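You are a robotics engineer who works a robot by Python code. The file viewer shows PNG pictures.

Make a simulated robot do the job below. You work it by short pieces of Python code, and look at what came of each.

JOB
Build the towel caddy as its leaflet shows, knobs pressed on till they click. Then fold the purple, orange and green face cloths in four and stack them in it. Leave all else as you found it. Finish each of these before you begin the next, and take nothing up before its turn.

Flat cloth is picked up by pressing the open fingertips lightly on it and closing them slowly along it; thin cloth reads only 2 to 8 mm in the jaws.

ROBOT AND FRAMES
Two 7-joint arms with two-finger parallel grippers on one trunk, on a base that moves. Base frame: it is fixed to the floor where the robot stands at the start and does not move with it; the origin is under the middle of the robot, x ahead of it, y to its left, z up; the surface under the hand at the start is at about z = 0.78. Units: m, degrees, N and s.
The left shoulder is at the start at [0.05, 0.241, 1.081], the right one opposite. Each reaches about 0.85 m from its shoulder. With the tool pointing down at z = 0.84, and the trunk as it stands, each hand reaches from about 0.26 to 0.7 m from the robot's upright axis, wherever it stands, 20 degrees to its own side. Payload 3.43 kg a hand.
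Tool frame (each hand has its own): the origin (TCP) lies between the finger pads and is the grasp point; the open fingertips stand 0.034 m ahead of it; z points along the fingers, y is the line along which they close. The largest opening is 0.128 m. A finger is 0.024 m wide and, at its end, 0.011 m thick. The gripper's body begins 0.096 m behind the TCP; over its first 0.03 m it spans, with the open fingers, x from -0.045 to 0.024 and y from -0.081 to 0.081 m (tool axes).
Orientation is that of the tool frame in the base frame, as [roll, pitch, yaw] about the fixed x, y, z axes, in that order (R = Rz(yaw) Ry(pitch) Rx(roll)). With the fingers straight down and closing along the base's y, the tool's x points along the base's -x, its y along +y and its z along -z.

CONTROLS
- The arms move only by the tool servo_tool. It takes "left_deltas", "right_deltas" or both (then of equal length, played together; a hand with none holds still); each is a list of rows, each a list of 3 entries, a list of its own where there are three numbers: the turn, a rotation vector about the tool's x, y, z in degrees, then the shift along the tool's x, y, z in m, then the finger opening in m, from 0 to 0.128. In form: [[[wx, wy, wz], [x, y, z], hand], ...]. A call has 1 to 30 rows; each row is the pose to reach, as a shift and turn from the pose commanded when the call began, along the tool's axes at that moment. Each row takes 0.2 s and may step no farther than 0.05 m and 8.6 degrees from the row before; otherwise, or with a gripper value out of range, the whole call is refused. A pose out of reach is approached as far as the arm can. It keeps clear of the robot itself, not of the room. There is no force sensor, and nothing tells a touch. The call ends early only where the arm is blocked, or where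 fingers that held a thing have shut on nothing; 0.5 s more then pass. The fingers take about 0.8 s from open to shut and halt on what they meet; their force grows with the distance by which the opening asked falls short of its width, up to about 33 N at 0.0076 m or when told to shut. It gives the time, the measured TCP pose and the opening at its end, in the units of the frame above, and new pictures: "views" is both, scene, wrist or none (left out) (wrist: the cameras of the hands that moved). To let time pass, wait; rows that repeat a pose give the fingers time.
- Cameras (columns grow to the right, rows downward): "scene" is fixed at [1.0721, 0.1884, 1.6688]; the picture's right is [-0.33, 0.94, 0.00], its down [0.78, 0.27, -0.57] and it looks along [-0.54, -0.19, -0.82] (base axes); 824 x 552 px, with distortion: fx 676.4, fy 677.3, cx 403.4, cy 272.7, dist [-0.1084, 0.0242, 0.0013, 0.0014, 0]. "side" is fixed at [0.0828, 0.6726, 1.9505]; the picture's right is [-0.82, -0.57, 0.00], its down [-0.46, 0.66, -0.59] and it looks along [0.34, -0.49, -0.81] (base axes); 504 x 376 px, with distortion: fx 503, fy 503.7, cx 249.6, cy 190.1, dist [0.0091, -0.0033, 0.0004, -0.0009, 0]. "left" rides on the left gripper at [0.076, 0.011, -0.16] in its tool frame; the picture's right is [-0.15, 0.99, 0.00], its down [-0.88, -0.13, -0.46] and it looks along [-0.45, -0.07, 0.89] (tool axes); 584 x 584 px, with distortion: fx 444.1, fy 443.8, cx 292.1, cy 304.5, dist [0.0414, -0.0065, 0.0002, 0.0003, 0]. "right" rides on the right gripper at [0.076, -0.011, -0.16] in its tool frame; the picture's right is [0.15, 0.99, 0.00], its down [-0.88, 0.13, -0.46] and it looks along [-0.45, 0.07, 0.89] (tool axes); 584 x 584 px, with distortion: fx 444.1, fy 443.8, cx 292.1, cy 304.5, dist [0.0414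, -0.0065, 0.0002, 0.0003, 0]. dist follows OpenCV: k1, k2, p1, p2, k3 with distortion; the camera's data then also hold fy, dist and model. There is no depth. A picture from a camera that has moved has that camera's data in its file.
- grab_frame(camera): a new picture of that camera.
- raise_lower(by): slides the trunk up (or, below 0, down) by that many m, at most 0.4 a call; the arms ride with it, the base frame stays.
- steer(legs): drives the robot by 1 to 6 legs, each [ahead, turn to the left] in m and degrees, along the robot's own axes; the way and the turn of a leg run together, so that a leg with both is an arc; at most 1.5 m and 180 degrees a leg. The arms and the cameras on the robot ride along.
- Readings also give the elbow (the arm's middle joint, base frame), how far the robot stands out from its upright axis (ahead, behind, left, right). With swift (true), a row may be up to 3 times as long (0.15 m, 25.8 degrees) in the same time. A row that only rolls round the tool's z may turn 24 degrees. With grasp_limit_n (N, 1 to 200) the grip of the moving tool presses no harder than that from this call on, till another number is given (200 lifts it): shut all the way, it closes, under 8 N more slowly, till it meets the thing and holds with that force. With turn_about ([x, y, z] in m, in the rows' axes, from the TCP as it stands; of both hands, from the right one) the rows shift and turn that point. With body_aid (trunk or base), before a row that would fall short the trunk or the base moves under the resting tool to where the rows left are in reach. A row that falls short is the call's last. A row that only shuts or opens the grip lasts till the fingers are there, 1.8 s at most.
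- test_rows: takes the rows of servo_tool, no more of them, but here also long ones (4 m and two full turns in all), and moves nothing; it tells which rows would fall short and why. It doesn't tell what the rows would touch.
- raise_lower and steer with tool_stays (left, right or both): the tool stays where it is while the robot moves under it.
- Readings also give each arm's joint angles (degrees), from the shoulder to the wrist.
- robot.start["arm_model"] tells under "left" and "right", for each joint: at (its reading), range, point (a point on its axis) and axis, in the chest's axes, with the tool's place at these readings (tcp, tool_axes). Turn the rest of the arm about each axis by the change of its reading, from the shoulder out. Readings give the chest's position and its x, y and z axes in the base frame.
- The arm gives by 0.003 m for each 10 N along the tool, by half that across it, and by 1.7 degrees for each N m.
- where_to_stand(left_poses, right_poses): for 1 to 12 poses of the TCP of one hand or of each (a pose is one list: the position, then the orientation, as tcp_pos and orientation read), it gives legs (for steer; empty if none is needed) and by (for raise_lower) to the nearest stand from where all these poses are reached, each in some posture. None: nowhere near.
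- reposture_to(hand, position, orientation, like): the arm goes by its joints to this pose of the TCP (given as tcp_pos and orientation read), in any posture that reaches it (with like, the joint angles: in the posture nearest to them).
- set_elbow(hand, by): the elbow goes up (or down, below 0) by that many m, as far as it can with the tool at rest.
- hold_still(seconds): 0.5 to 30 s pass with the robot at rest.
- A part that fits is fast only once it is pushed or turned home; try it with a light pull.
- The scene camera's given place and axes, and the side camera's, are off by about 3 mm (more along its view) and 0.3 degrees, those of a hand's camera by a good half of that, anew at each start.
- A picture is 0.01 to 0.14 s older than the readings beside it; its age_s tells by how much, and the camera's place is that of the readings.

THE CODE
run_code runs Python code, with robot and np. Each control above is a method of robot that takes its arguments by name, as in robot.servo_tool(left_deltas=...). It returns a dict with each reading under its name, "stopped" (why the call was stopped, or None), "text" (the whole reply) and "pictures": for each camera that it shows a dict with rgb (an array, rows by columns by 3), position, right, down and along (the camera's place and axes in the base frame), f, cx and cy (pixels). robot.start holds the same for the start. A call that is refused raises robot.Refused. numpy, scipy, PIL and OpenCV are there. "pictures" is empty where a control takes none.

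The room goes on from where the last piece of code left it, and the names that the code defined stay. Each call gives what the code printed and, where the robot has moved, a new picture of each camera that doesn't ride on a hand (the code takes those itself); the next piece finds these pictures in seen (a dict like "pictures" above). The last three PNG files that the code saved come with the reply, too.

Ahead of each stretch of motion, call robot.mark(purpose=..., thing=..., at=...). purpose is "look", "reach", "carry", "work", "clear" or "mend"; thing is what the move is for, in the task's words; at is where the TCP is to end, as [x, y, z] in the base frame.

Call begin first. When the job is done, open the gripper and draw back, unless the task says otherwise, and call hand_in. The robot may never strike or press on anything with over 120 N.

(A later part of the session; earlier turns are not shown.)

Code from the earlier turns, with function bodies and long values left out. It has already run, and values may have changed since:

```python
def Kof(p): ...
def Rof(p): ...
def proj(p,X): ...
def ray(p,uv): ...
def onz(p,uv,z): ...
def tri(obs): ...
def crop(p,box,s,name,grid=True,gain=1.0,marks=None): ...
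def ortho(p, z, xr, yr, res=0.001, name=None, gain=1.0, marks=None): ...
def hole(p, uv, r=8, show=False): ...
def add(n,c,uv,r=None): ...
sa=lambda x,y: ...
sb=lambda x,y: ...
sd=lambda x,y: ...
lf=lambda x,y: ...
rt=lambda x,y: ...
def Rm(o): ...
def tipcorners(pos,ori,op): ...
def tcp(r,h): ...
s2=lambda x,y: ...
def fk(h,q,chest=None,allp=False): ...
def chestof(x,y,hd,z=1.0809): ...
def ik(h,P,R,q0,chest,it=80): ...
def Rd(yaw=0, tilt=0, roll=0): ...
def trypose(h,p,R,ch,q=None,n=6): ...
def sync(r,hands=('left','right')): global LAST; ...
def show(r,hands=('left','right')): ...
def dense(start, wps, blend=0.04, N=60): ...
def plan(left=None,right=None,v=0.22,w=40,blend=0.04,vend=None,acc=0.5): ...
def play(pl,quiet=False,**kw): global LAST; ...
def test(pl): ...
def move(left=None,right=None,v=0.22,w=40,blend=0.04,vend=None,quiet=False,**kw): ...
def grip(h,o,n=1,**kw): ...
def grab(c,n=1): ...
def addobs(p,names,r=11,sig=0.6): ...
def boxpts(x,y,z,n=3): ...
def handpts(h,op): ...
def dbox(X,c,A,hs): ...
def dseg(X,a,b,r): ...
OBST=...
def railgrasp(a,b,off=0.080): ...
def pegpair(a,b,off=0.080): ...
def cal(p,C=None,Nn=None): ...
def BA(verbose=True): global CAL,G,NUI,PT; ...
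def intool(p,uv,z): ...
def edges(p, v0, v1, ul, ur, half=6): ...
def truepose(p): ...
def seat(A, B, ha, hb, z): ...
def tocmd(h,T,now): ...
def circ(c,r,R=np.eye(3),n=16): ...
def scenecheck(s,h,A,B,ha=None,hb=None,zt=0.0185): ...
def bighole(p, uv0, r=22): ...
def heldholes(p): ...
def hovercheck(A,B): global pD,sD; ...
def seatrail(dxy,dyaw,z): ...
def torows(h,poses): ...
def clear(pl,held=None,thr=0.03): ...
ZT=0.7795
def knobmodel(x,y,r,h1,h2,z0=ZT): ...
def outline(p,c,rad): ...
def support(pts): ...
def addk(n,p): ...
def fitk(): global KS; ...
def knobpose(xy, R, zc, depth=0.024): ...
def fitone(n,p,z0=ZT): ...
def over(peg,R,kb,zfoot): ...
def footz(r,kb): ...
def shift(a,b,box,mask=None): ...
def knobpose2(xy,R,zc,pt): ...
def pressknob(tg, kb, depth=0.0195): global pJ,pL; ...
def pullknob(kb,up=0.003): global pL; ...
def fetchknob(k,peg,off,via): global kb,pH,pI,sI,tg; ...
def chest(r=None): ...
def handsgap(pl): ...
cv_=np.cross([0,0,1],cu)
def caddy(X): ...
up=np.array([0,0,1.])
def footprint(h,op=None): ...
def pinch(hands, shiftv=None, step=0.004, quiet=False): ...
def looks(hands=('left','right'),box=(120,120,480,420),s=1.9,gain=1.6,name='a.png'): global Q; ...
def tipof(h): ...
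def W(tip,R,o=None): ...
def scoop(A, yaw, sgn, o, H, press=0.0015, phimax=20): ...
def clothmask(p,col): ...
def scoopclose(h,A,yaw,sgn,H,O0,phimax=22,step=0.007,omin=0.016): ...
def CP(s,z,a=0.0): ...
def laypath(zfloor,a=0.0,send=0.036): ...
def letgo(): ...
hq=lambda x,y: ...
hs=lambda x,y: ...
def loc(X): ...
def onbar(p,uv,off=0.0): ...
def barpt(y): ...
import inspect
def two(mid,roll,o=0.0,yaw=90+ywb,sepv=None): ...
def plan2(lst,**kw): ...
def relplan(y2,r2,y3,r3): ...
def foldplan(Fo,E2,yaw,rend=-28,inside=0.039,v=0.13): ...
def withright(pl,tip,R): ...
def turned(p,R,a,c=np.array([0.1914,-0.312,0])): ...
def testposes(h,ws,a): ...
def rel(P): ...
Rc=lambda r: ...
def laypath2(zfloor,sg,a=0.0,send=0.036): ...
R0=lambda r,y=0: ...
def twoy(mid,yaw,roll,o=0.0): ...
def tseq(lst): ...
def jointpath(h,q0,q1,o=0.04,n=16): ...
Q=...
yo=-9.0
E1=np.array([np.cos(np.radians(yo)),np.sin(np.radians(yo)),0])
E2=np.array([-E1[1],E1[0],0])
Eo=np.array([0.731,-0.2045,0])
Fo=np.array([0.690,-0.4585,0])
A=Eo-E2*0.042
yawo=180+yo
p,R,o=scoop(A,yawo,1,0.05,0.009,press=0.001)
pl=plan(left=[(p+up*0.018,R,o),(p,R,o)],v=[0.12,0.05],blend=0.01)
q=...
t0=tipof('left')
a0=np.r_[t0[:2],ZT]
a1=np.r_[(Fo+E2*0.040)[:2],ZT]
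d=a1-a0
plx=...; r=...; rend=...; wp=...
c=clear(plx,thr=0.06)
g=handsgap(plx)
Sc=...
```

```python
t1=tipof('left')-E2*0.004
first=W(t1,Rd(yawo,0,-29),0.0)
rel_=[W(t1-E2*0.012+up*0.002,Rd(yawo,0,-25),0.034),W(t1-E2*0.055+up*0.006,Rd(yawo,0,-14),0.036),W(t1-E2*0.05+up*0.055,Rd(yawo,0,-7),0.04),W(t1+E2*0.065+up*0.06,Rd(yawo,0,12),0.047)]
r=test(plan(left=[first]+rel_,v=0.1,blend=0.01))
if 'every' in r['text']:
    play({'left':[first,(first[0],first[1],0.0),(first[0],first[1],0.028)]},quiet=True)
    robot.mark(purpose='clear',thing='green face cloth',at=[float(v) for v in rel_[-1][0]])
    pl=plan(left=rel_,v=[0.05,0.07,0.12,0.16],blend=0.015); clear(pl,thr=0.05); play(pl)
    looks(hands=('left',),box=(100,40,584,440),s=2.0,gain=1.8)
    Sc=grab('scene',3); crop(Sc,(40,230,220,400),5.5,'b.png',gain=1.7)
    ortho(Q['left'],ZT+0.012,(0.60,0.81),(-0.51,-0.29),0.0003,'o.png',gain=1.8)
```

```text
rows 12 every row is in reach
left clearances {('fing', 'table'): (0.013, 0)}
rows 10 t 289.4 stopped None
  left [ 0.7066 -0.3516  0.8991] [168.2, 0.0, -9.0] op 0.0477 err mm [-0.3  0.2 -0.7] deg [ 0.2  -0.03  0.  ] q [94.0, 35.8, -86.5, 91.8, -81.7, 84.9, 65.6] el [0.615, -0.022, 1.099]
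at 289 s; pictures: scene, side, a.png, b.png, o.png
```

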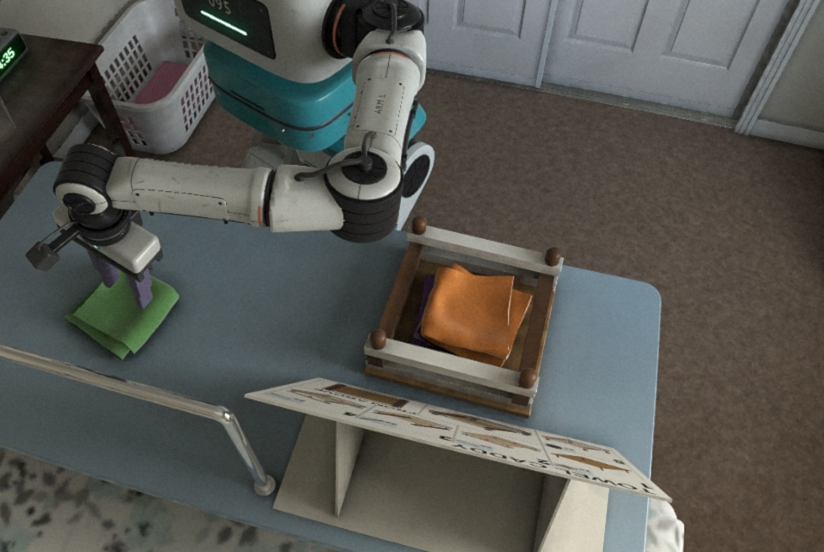

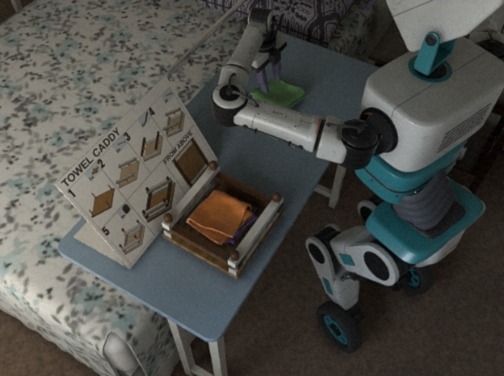

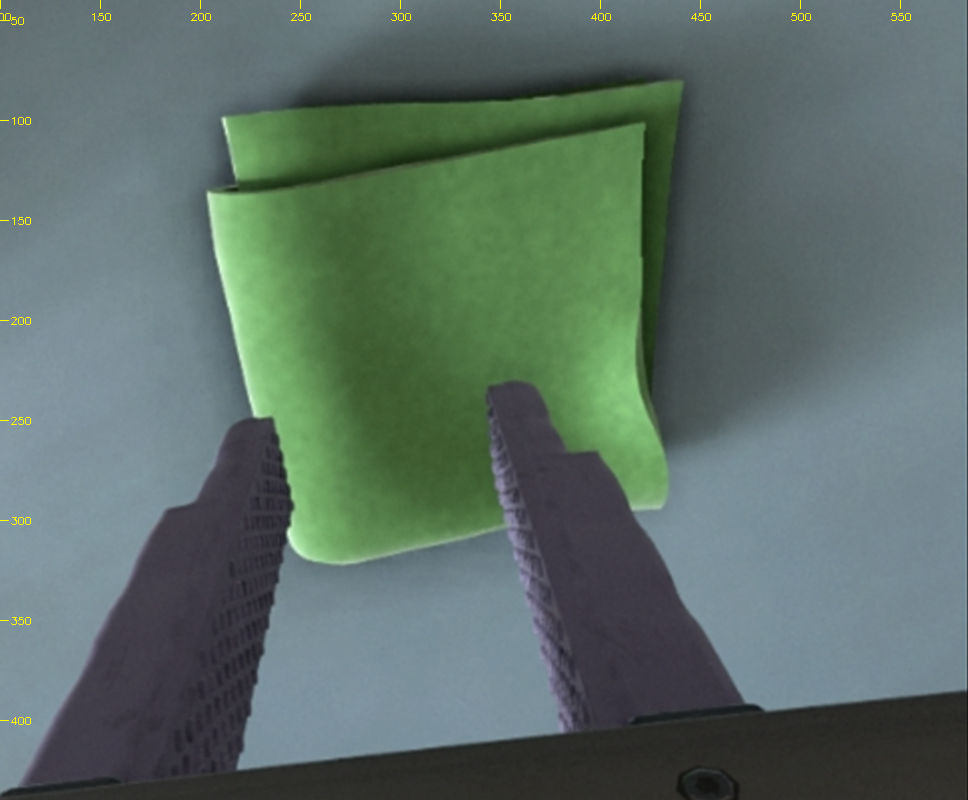

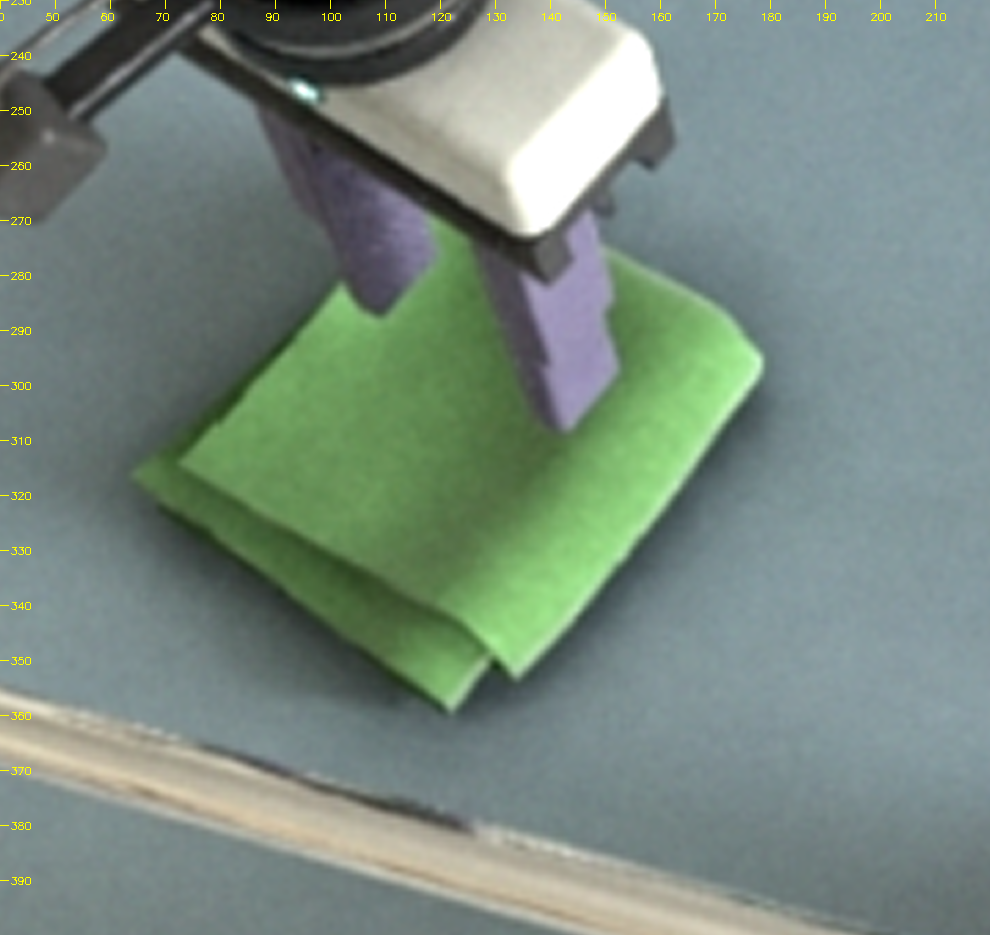

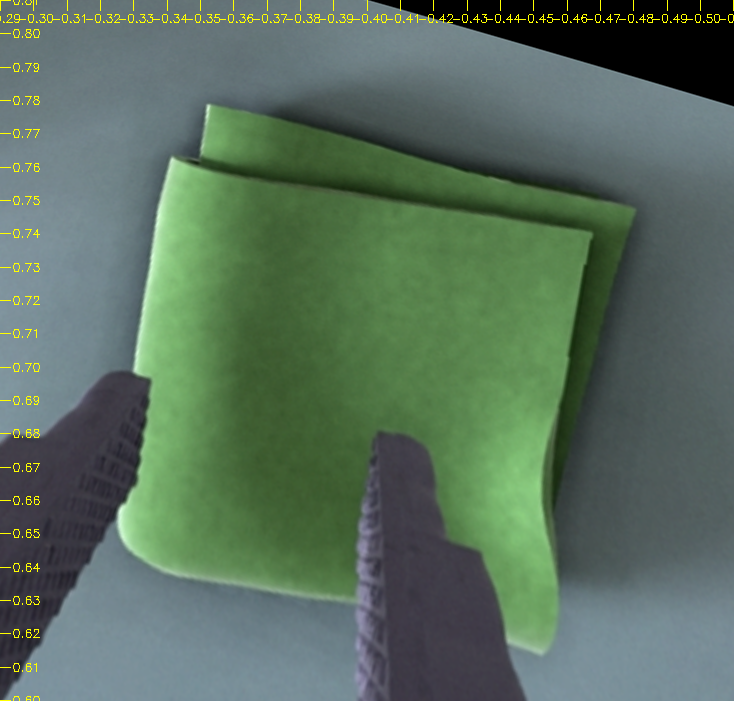

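```python
yp=-9.0; E1=np.array([np.cos(np.radians(yp)),np.sin(np.radians(yp)),0]); E2=np.array([-E1[1],E1[0],0])
Sp=np.array([0.708,-0.3315,0]); A=Sp-E2*0.037; yawp=180+yp
p,R,o=scoop(A,yawp,1,0.048,0.016,press=0.001,phimax=22)
pl=plan(left=[(p-R[:,2]*0.03,R,o),(p,R,o)],v=[0.12,0.06],blend=0.012); r=test(pl); c=clear(pl,thr=0.05)
if 'every' in r['text'] and c>0.015:
    robot.mark(purpose='reach',thing='green face cloth (folded)',at=[float(v) for v in p])
    play(pl)
    q=grab('left',1); crop(q,(120,60,520,440),1.8,'c.png',gain=1.7)
    scoopclose('left',A,yawp,1,0.016,0.048)
    looks(hands=('left',),box=(120,40,540,440),s=2.1,gain=1.7)
    Sc=grab('scene',3); crop(Sc,(40,230,220,400),5.5,'b.png',gain=1.7)
```

```text
rows 6 every row is in reach
left clearances {('fing', 'table'): (-0.002, 5)}
rows 6 t 291.0 stopped None
  left [ 0.707  -0.3358  0.8224] [164.7, 0.0, -9.0] op 0.0474 err mm [-0.3  0.4  1.7] deg [ 0.43 -0.07  0.  ] q [84.9, 41.0, -88.5, 95.1, -86.9, 74.9, 62.3] el [0.607, 0.005, 1.059]
rows 7 t 293.4 stopped None
  left [ 0.7055 -0.3479  0.8228] [157.9, -0.2, -8.8] op 0.0117 err mm [0.2 0.3 0.8] deg [-0.13 -0.18  0.2 ] q [82.1, 43.2, -86.2, 96.0, -85.2, 69.6, 60.1] el [0.602, 0.017, 1.048]
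at 293 s; pictures: scene, side, c.png, a.png, b.png
```

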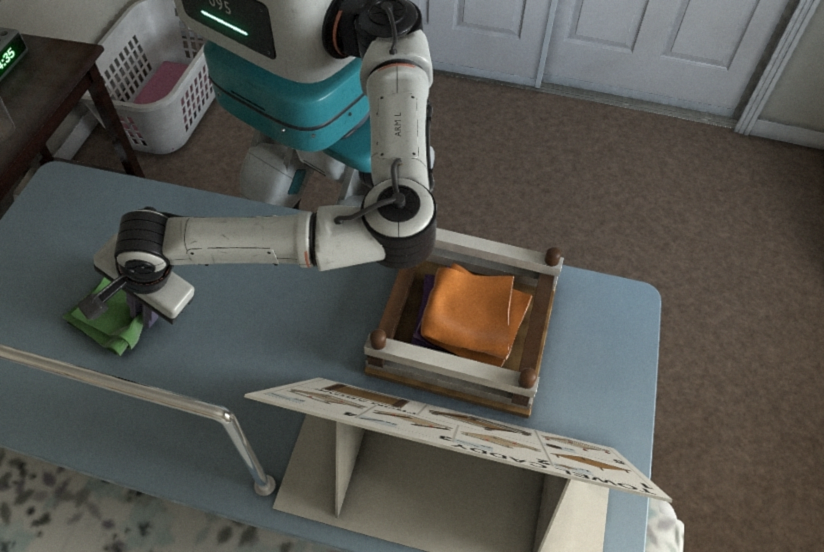

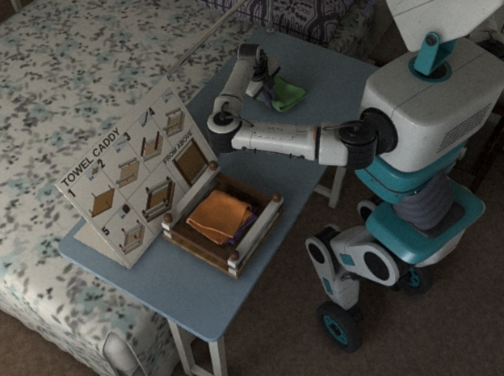

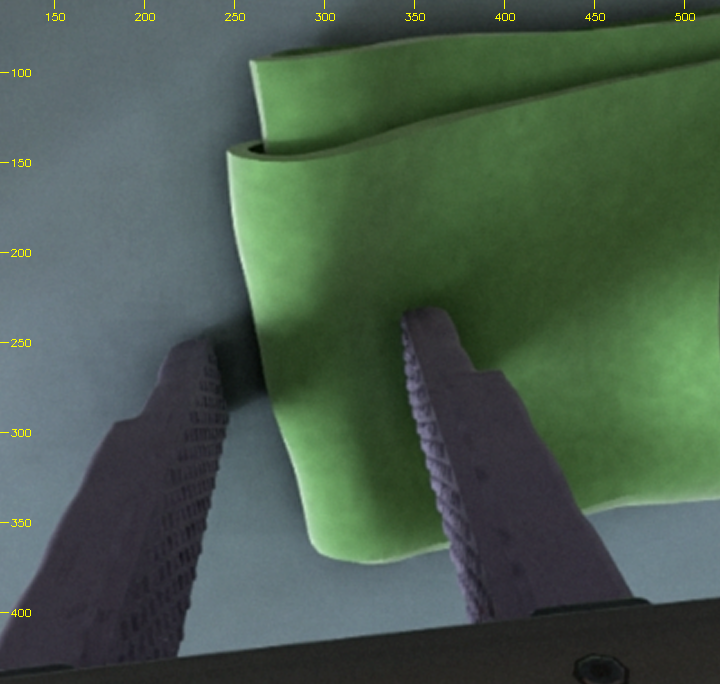

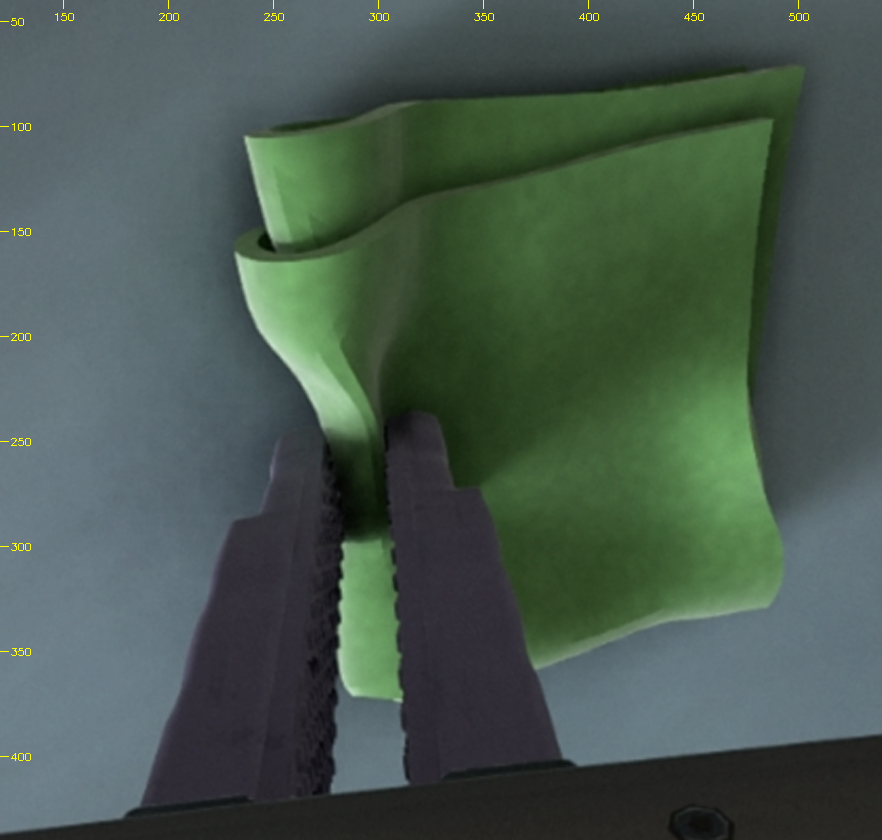

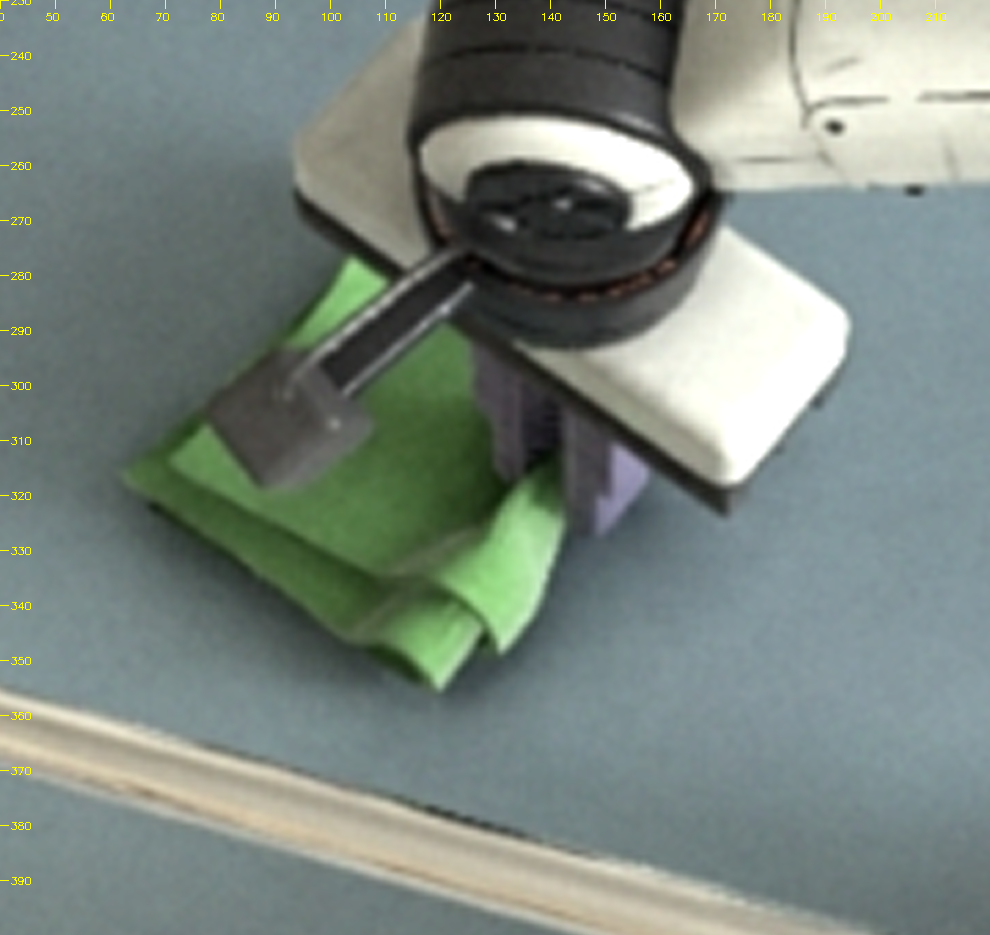

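```python
t0=tipof('left'); ag=0.006
wp=[W(t0+up*0.06+E2*0.015-E1*0.005,Rd(yawp,0,22),0.0),W((0.625,-0.22,0.935),Rd(178,0,22),0.0),W(CP(-0.17,0.95,ag),Rc(22),0.0)]
layg=[W(CP(-0.145,0.932,ag),Rc(22)),W(CP(-0.095,0.918,ag),Rc(24)),W(CP(-0.05,0.92,ag),Rc(25)),W(CP(-0.01,0.913,ag),Rc(25)),W(CP(0.02,0.894,ag),Rc(24)),W(CP(0.036,0.869,ag),Rc(22))]
test(plan(left=wp+layg,v=0.15,blend=0.02))
pl=plan(left=wp,v=[0.12,0.17,0.15],blend=0.04); r=test(pl); c=clear(pl,thr=0.05)
robot.mark(purpose='carry',thing='green face cloth (folded)',at=[float(v) for v in layg[-1][0]])
if 'every' in r['text'] and c>0.015:
    play(pl)
    looks(hands=('left',),box=(0,0,584,440),s=1.7,gain=1.6)
    Sc=grab('scene',3); crop(Sc,(290,190,560,400),3.8,'b.png',gain=1.5)
```

```text
rows 22 every row is in reach
rows 14 every row is in reach
left clearances {('fing', 'table'): (0.011, 0)}
rows 14 t 296.7 stopped None
  left [ 0.5662 -0.0535  0.9814] [158.1, 0.0, 2.7] op 0.0096 err mm [-0.3 -0.3 -0.1] deg [ 0.1   0.   -0.28] q [98.1, 104.4, -69.7, 127.4, -58.7, 96.7, 50.9] el [0.353, 0.212, 1.076]
at 298 s; pictures: scene, side, a.png, b.png
```

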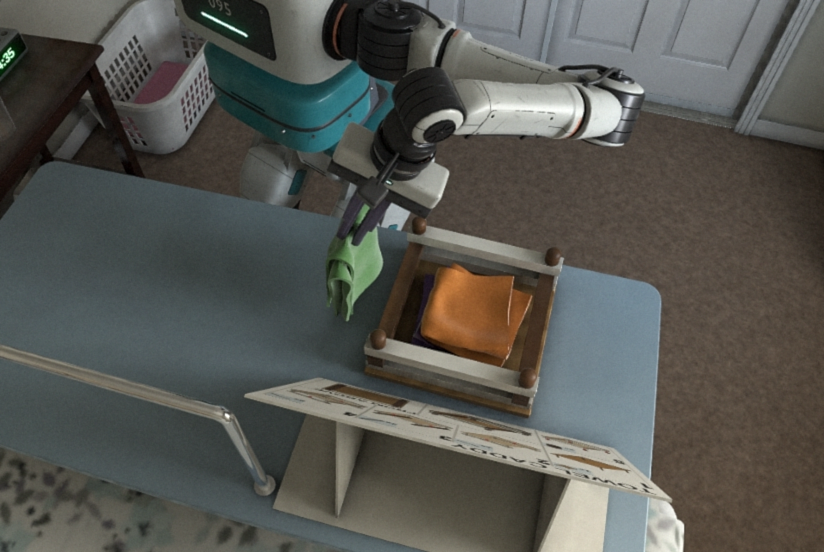

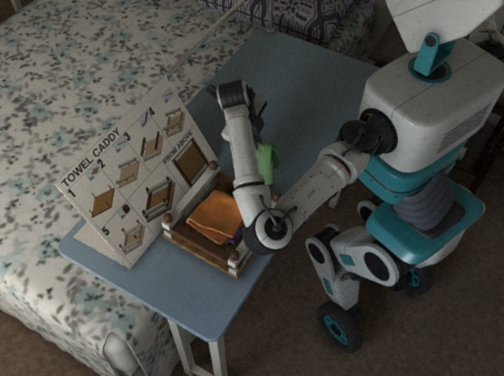

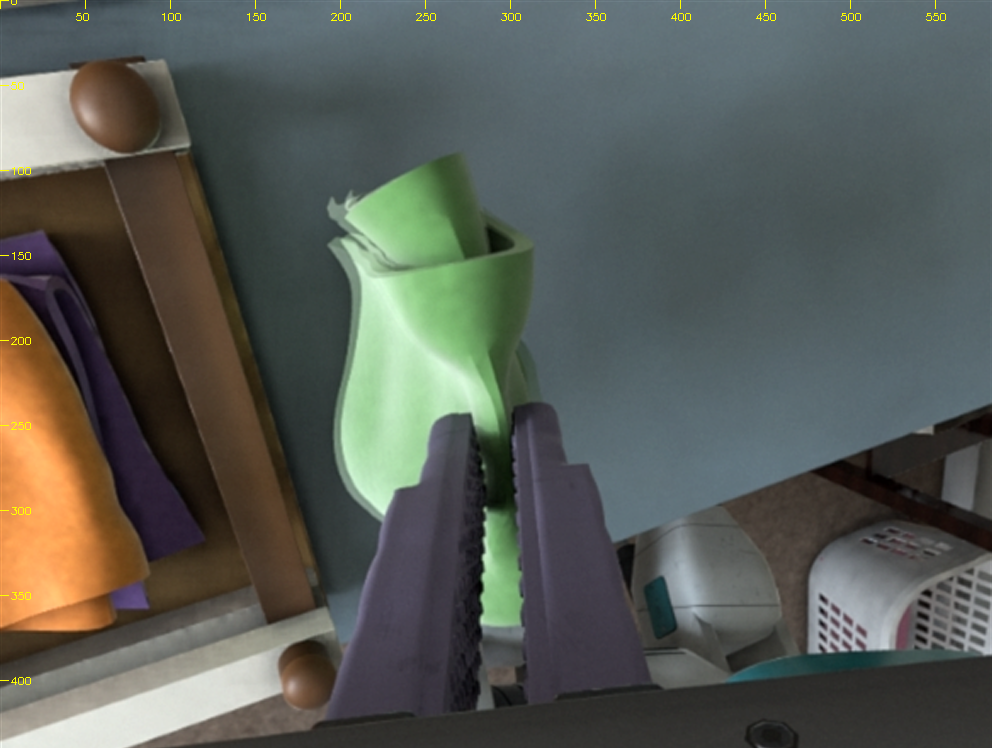

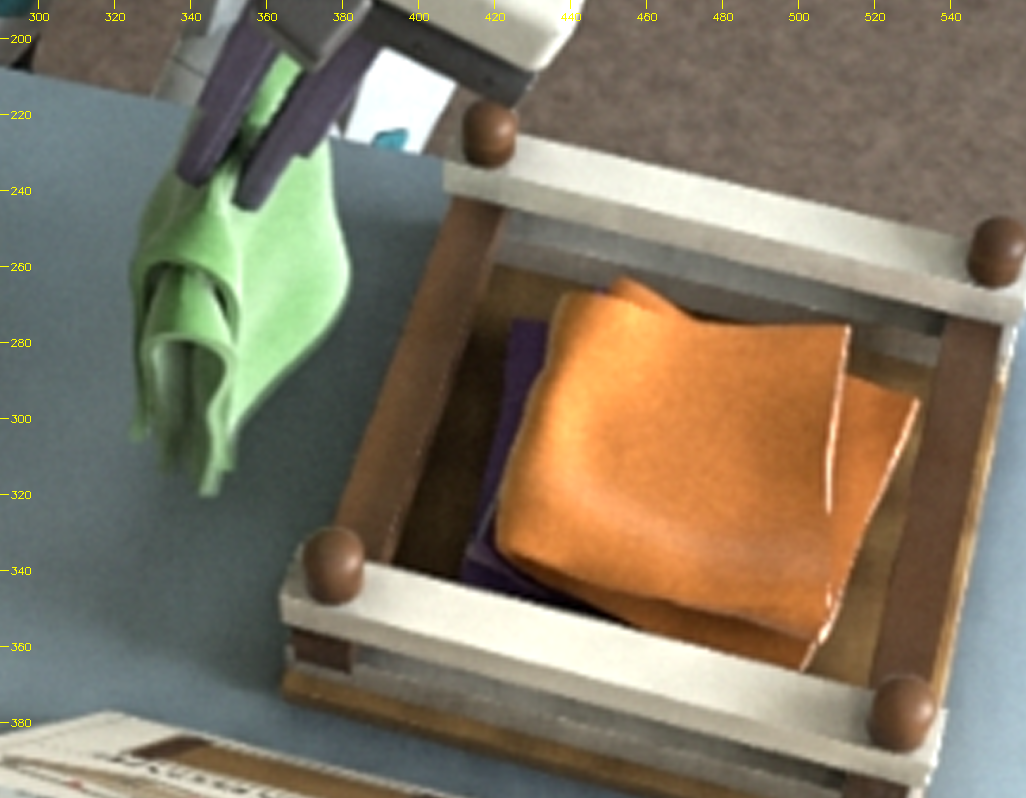

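```python
pl=plan(left=layg,v=[0.09,0.09,0.08,0.07,0.06,0.05],blend=0.02); r=test(pl); clear(pl)
if 'every' in r['text']:
    play(pl)
    looks(hands=('left',),box=(60,0,584,440),s=1.8,gain=1.8)
    Sc=grab('scene',3); crop(Sc,(350,200,580,400),4.3,'b.png',gain=1.7)
    Sd=grab('side',3); crop(Sd,(160,160,290,285),7,'c.png',gain=2.0)
```

```text
rows 17 every row is in reach
left clearances {}
rows 17 t 302.6 stopped None
  left [0.5552 0.1526 0.9009] [158.0, -0.3, 2.8] op 0.0099 err mm [-0.6  0.   0.4] deg [ 0.02 -0.3  -0.18] q [93.7, 123.0, -83.9, 102.4, -67.8, 98.3, 3.8] el [0.255, 0.208, 1.071]
at 303 s; pictures: scene, side, a.png, b.png, c.png
```

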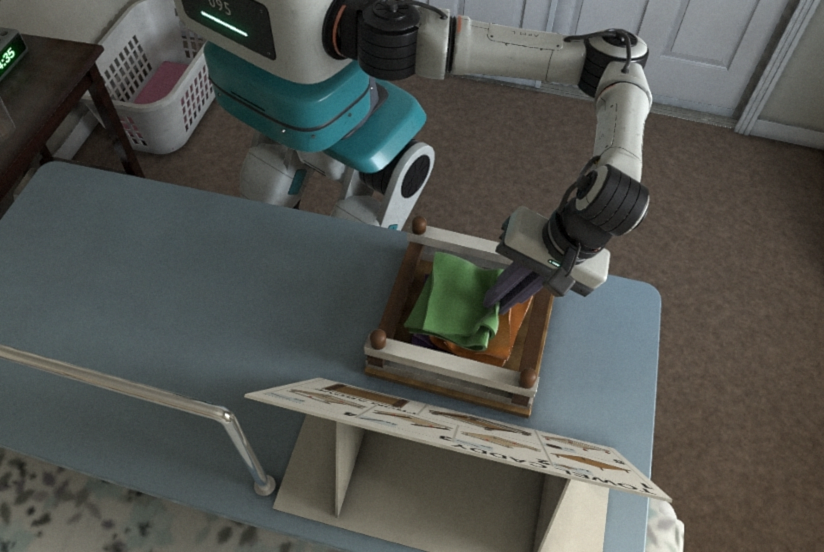

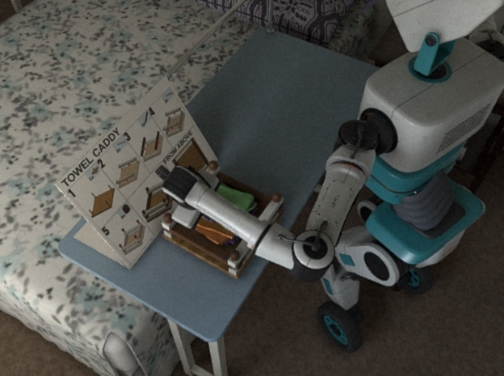

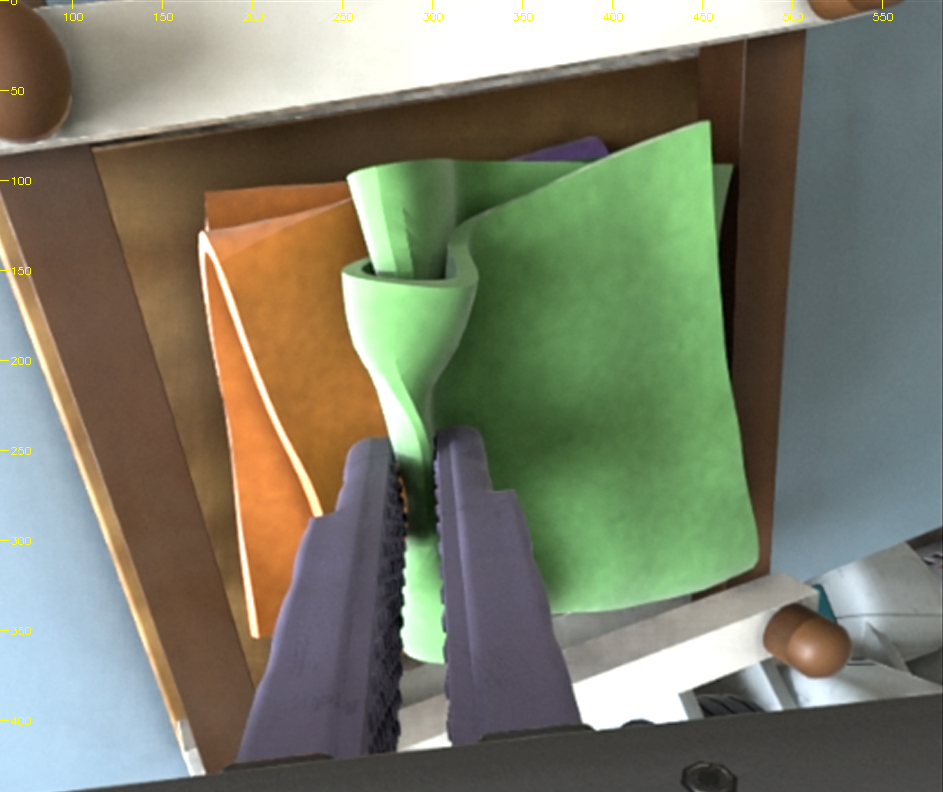

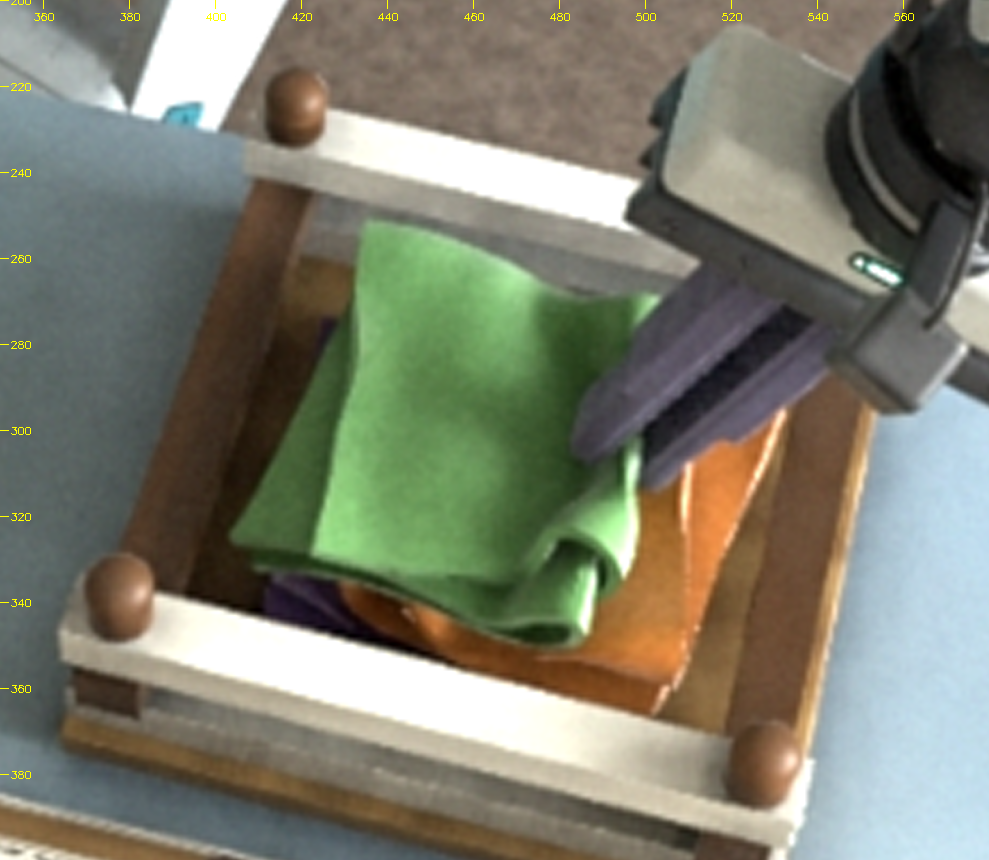

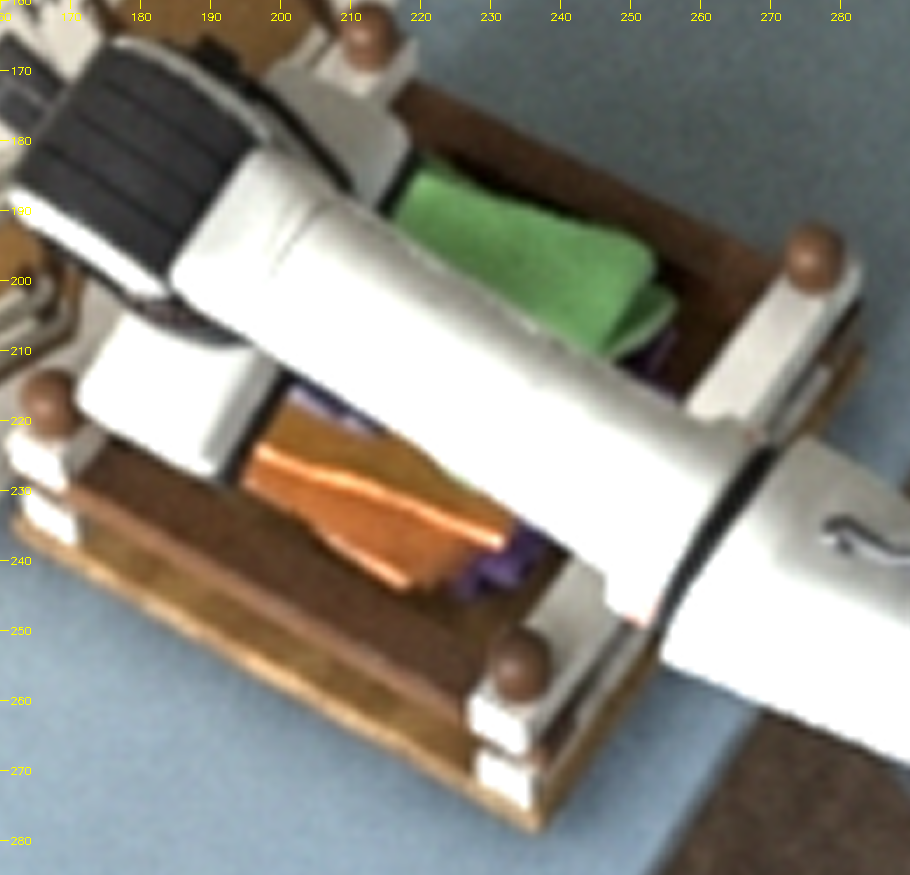

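```python
q=Q['left']
for n,a,b in (('top corner',(454,67),(422.5,329)),('2nd corner',(466.5,91),(404,326)),('near right top',(480,313),(435,251.5)),('spine far inner',(253,97),(487,347))):
    P,e=tri([(q,a),(Sc,b)]); print(n,rel(P),e)
Sc=grab('scene',6)
crop(Sc,(395,295,525,375),8,'b.png',gain=2.2)
```

```text
top corner [-0.0458  0.0759  0.877 ] [0.0029, 0.0029]
2nd corner [-0.0753  0.0633  0.8507] [0.0031, 0.0031]
near right top [-0.0591 -0.0451  0.8871] [0.0009, 0.0009]
spine far inner [0.0433 0.0777 0.8726] [0.0023, 0.0023]
at 303 s; pictures: b.png
```

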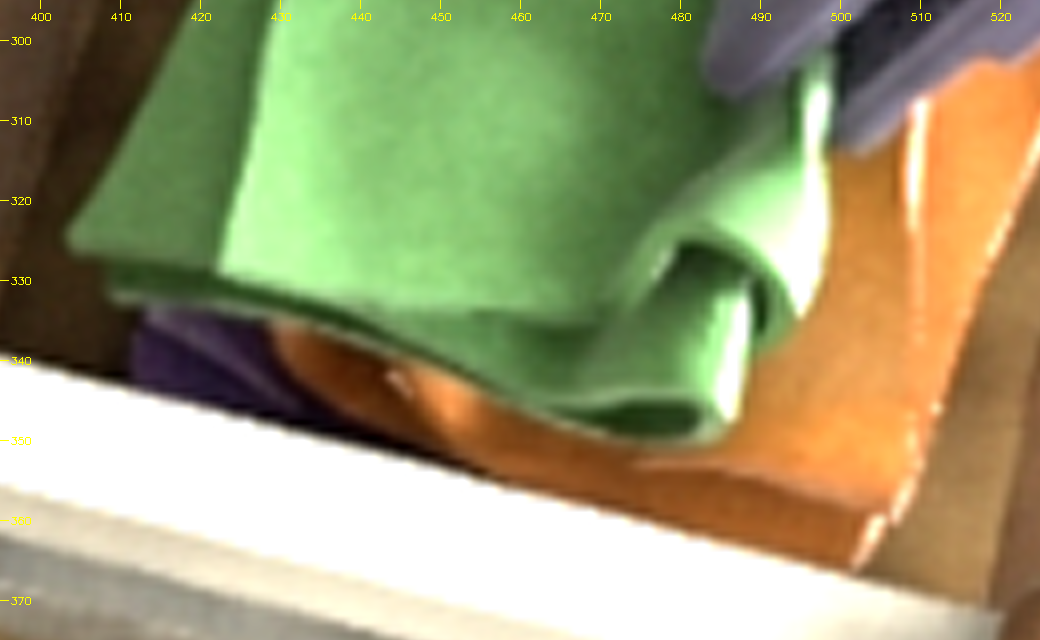

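```python
t1=CP(0.027,0.864,ag-0.002)
move(left=[W(t1,Rc(22),0.0)],v=0.03)
wp=[W(t1+up*0.004+cv_*0.004,Rc(18),0.032),W(t1+up*0.025+cv_*0.012,Rc(10),0.04),W(t1+up*0.085-cv_*0.005,Rc(0),0.04)]
robot.mark(purpose='clear',thing='green face cloth',at=[float(v) for v in wp[-1][0]])
pl=plan(left=wp,v=[0.04,0.06,0.13],blend=0.01); pl['left']=[(p,R,max(o,0.024)) for p,R,o in pl['left']]; r=test(pl); clear(pl)
Sc=grab('scene',3); crop(Sc,(395,240,545,375),6,'c.png',gain=2.0)
if 'every' in r['text']:
    grip('left',0.024,1,quiet=True); play(pl)
    looks(hands=('left',),box=(60,0,584,440),s=1.8,gain=1.8)
    Sc=grab('scene',4); crop(Sc,(350,200,580,400),4.3,'b.png',gain=1.7)
```

```text
rows 2 t 303.7 stopped None
  left [0.5537 0.1431 0.8954] [158.1, -0.4, 2.8] op 0.0099 err mm [-0.5 -0.4 -0.1] deg [ 0.12 -0.39 -0.18] q [93.5, 123.6, -84.8, 104.8, -67.8, 96.6, 5.0] el [0.251, 0.208, 1.071]
rows 6 every row is in reach
left clearances {}
rows 6 t 306.4 stopped None
  left [0.5548 0.1254 0.9837] [-179.8, -0.4, 2.8] op 0.0399 err mm [-0.4 -0.4  0.7] deg [ 0.22 -0.39 -0.18] q [68.0, 121.6, -50.6, 116.7, -70.6, 102.3, 22.2] el [0.272, 0.204, 1.148]
at 306 s; pictures: scene, side, c.png, a.png, b.png
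```

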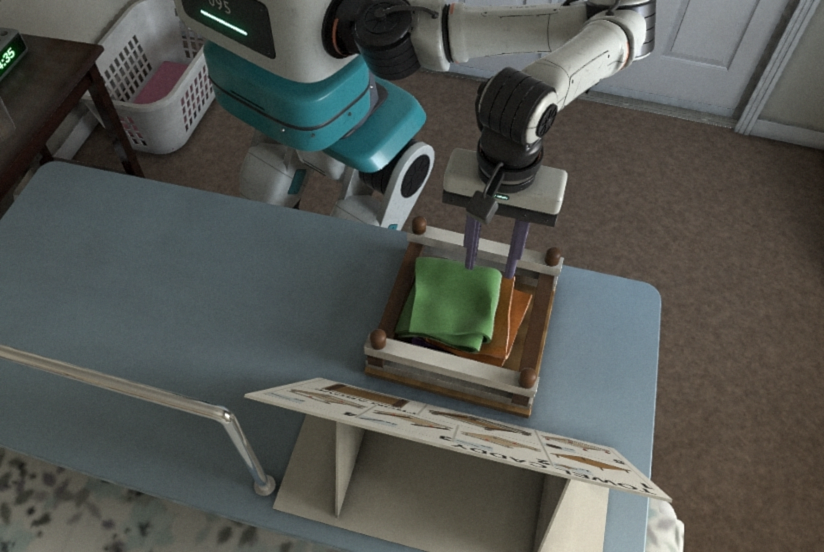

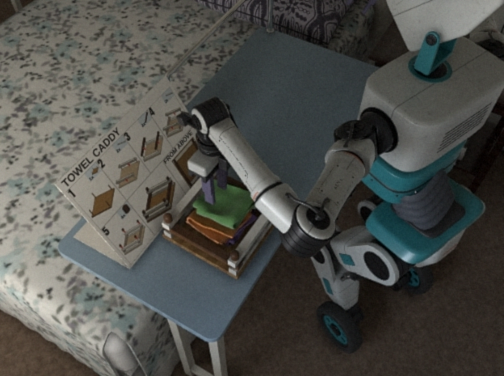

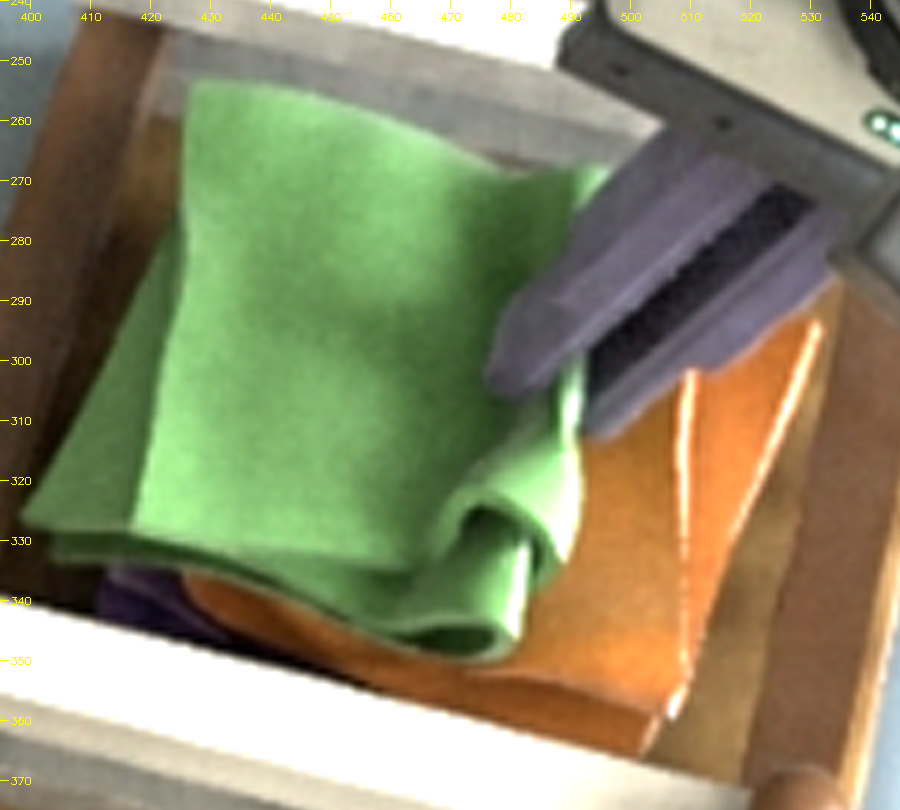

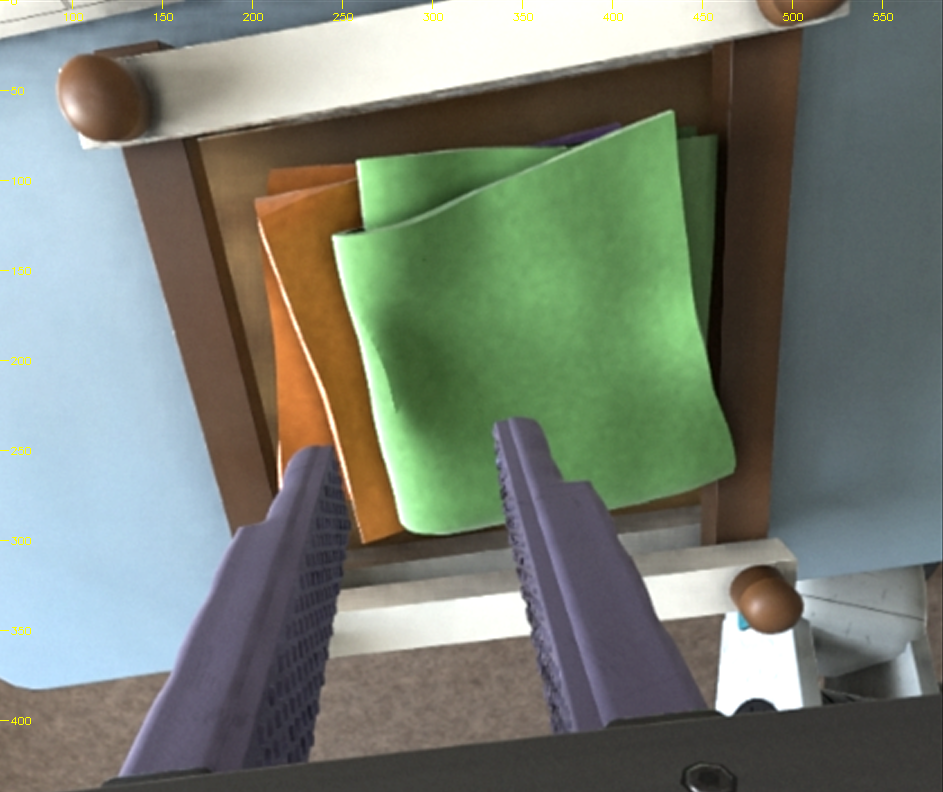

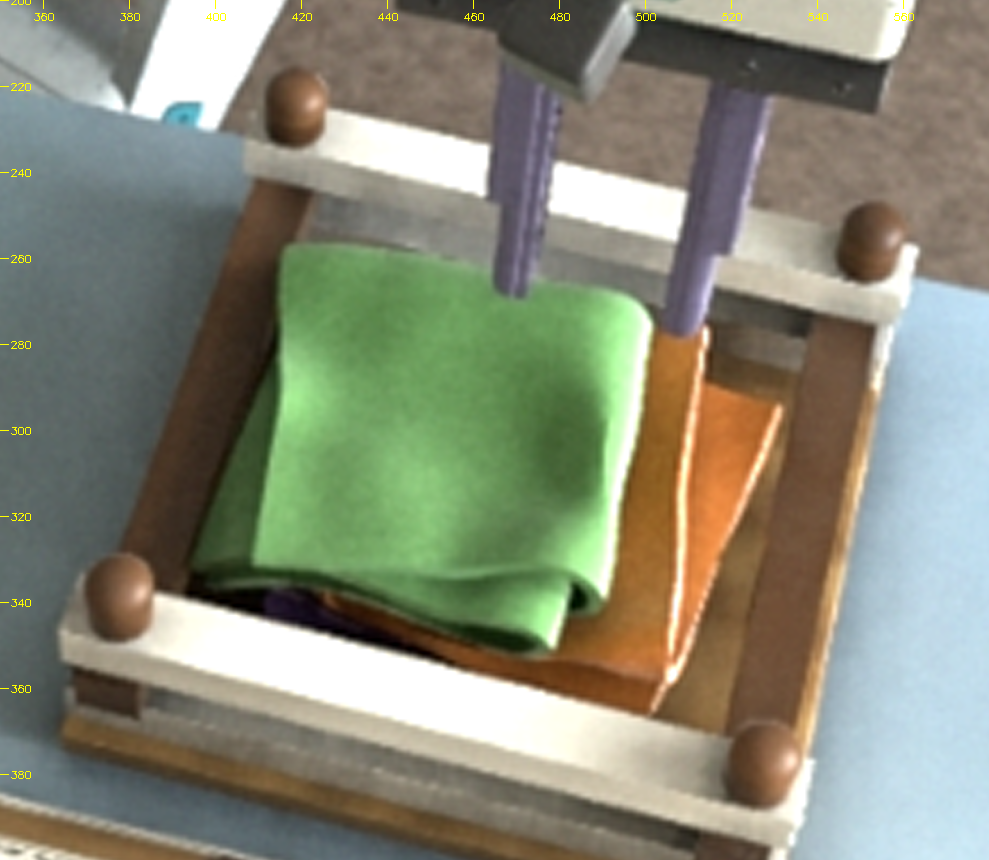

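```python
q=Q['left']; Sd=grab('side',6); Sc=grab('scene',6)
for n,a,b in (('top corner',(433,62),(409,331)),('2nd corner',(458,76),(394.5,333)),('near right top',(467,258),(416,258)),('spine far inner',(258,89),(479,351)),('spine far outer',(245,132),(491,340)),('spine near',(285,293),(501,273)),('orange top corner',(261,301),(514,276))):
    P,e=tri([(q,a),(Sc,b)]); print(n,rel(P),e)
crop(Sd,(160,160,290,285),7,'c.png',gain=2.0)
crop(q,(380,30,520,300),3.4,'a.png',gain=2.0)
crop(Sc,(380,245,470,355),8,'b.png',gain=2.2)
```

```text
top corner [-0.0662  0.0751  0.8576] [0.0026, 0.0026]
2nd corner [-0.0907  0.0646  0.823 ] [0.003, 0.003]
near right top [-0.0875 -0.0424  0.8646] [0.0016, 0.0016]
spine far inner [0.0333 0.0758 0.8494] [0.0024, 0.0024]
spine far outer [0.0457 0.0534 0.8473] [0.0023, 0.0023]
spine near [ 0.0374 -0.0584  0.8507] [0.0017, 0.0017]
orange top corner [ 0.0575 -0.0691  0.836 ] [0.0011, 0.0011]
at 306 s; pictures: c.png, a.png, b.png
```

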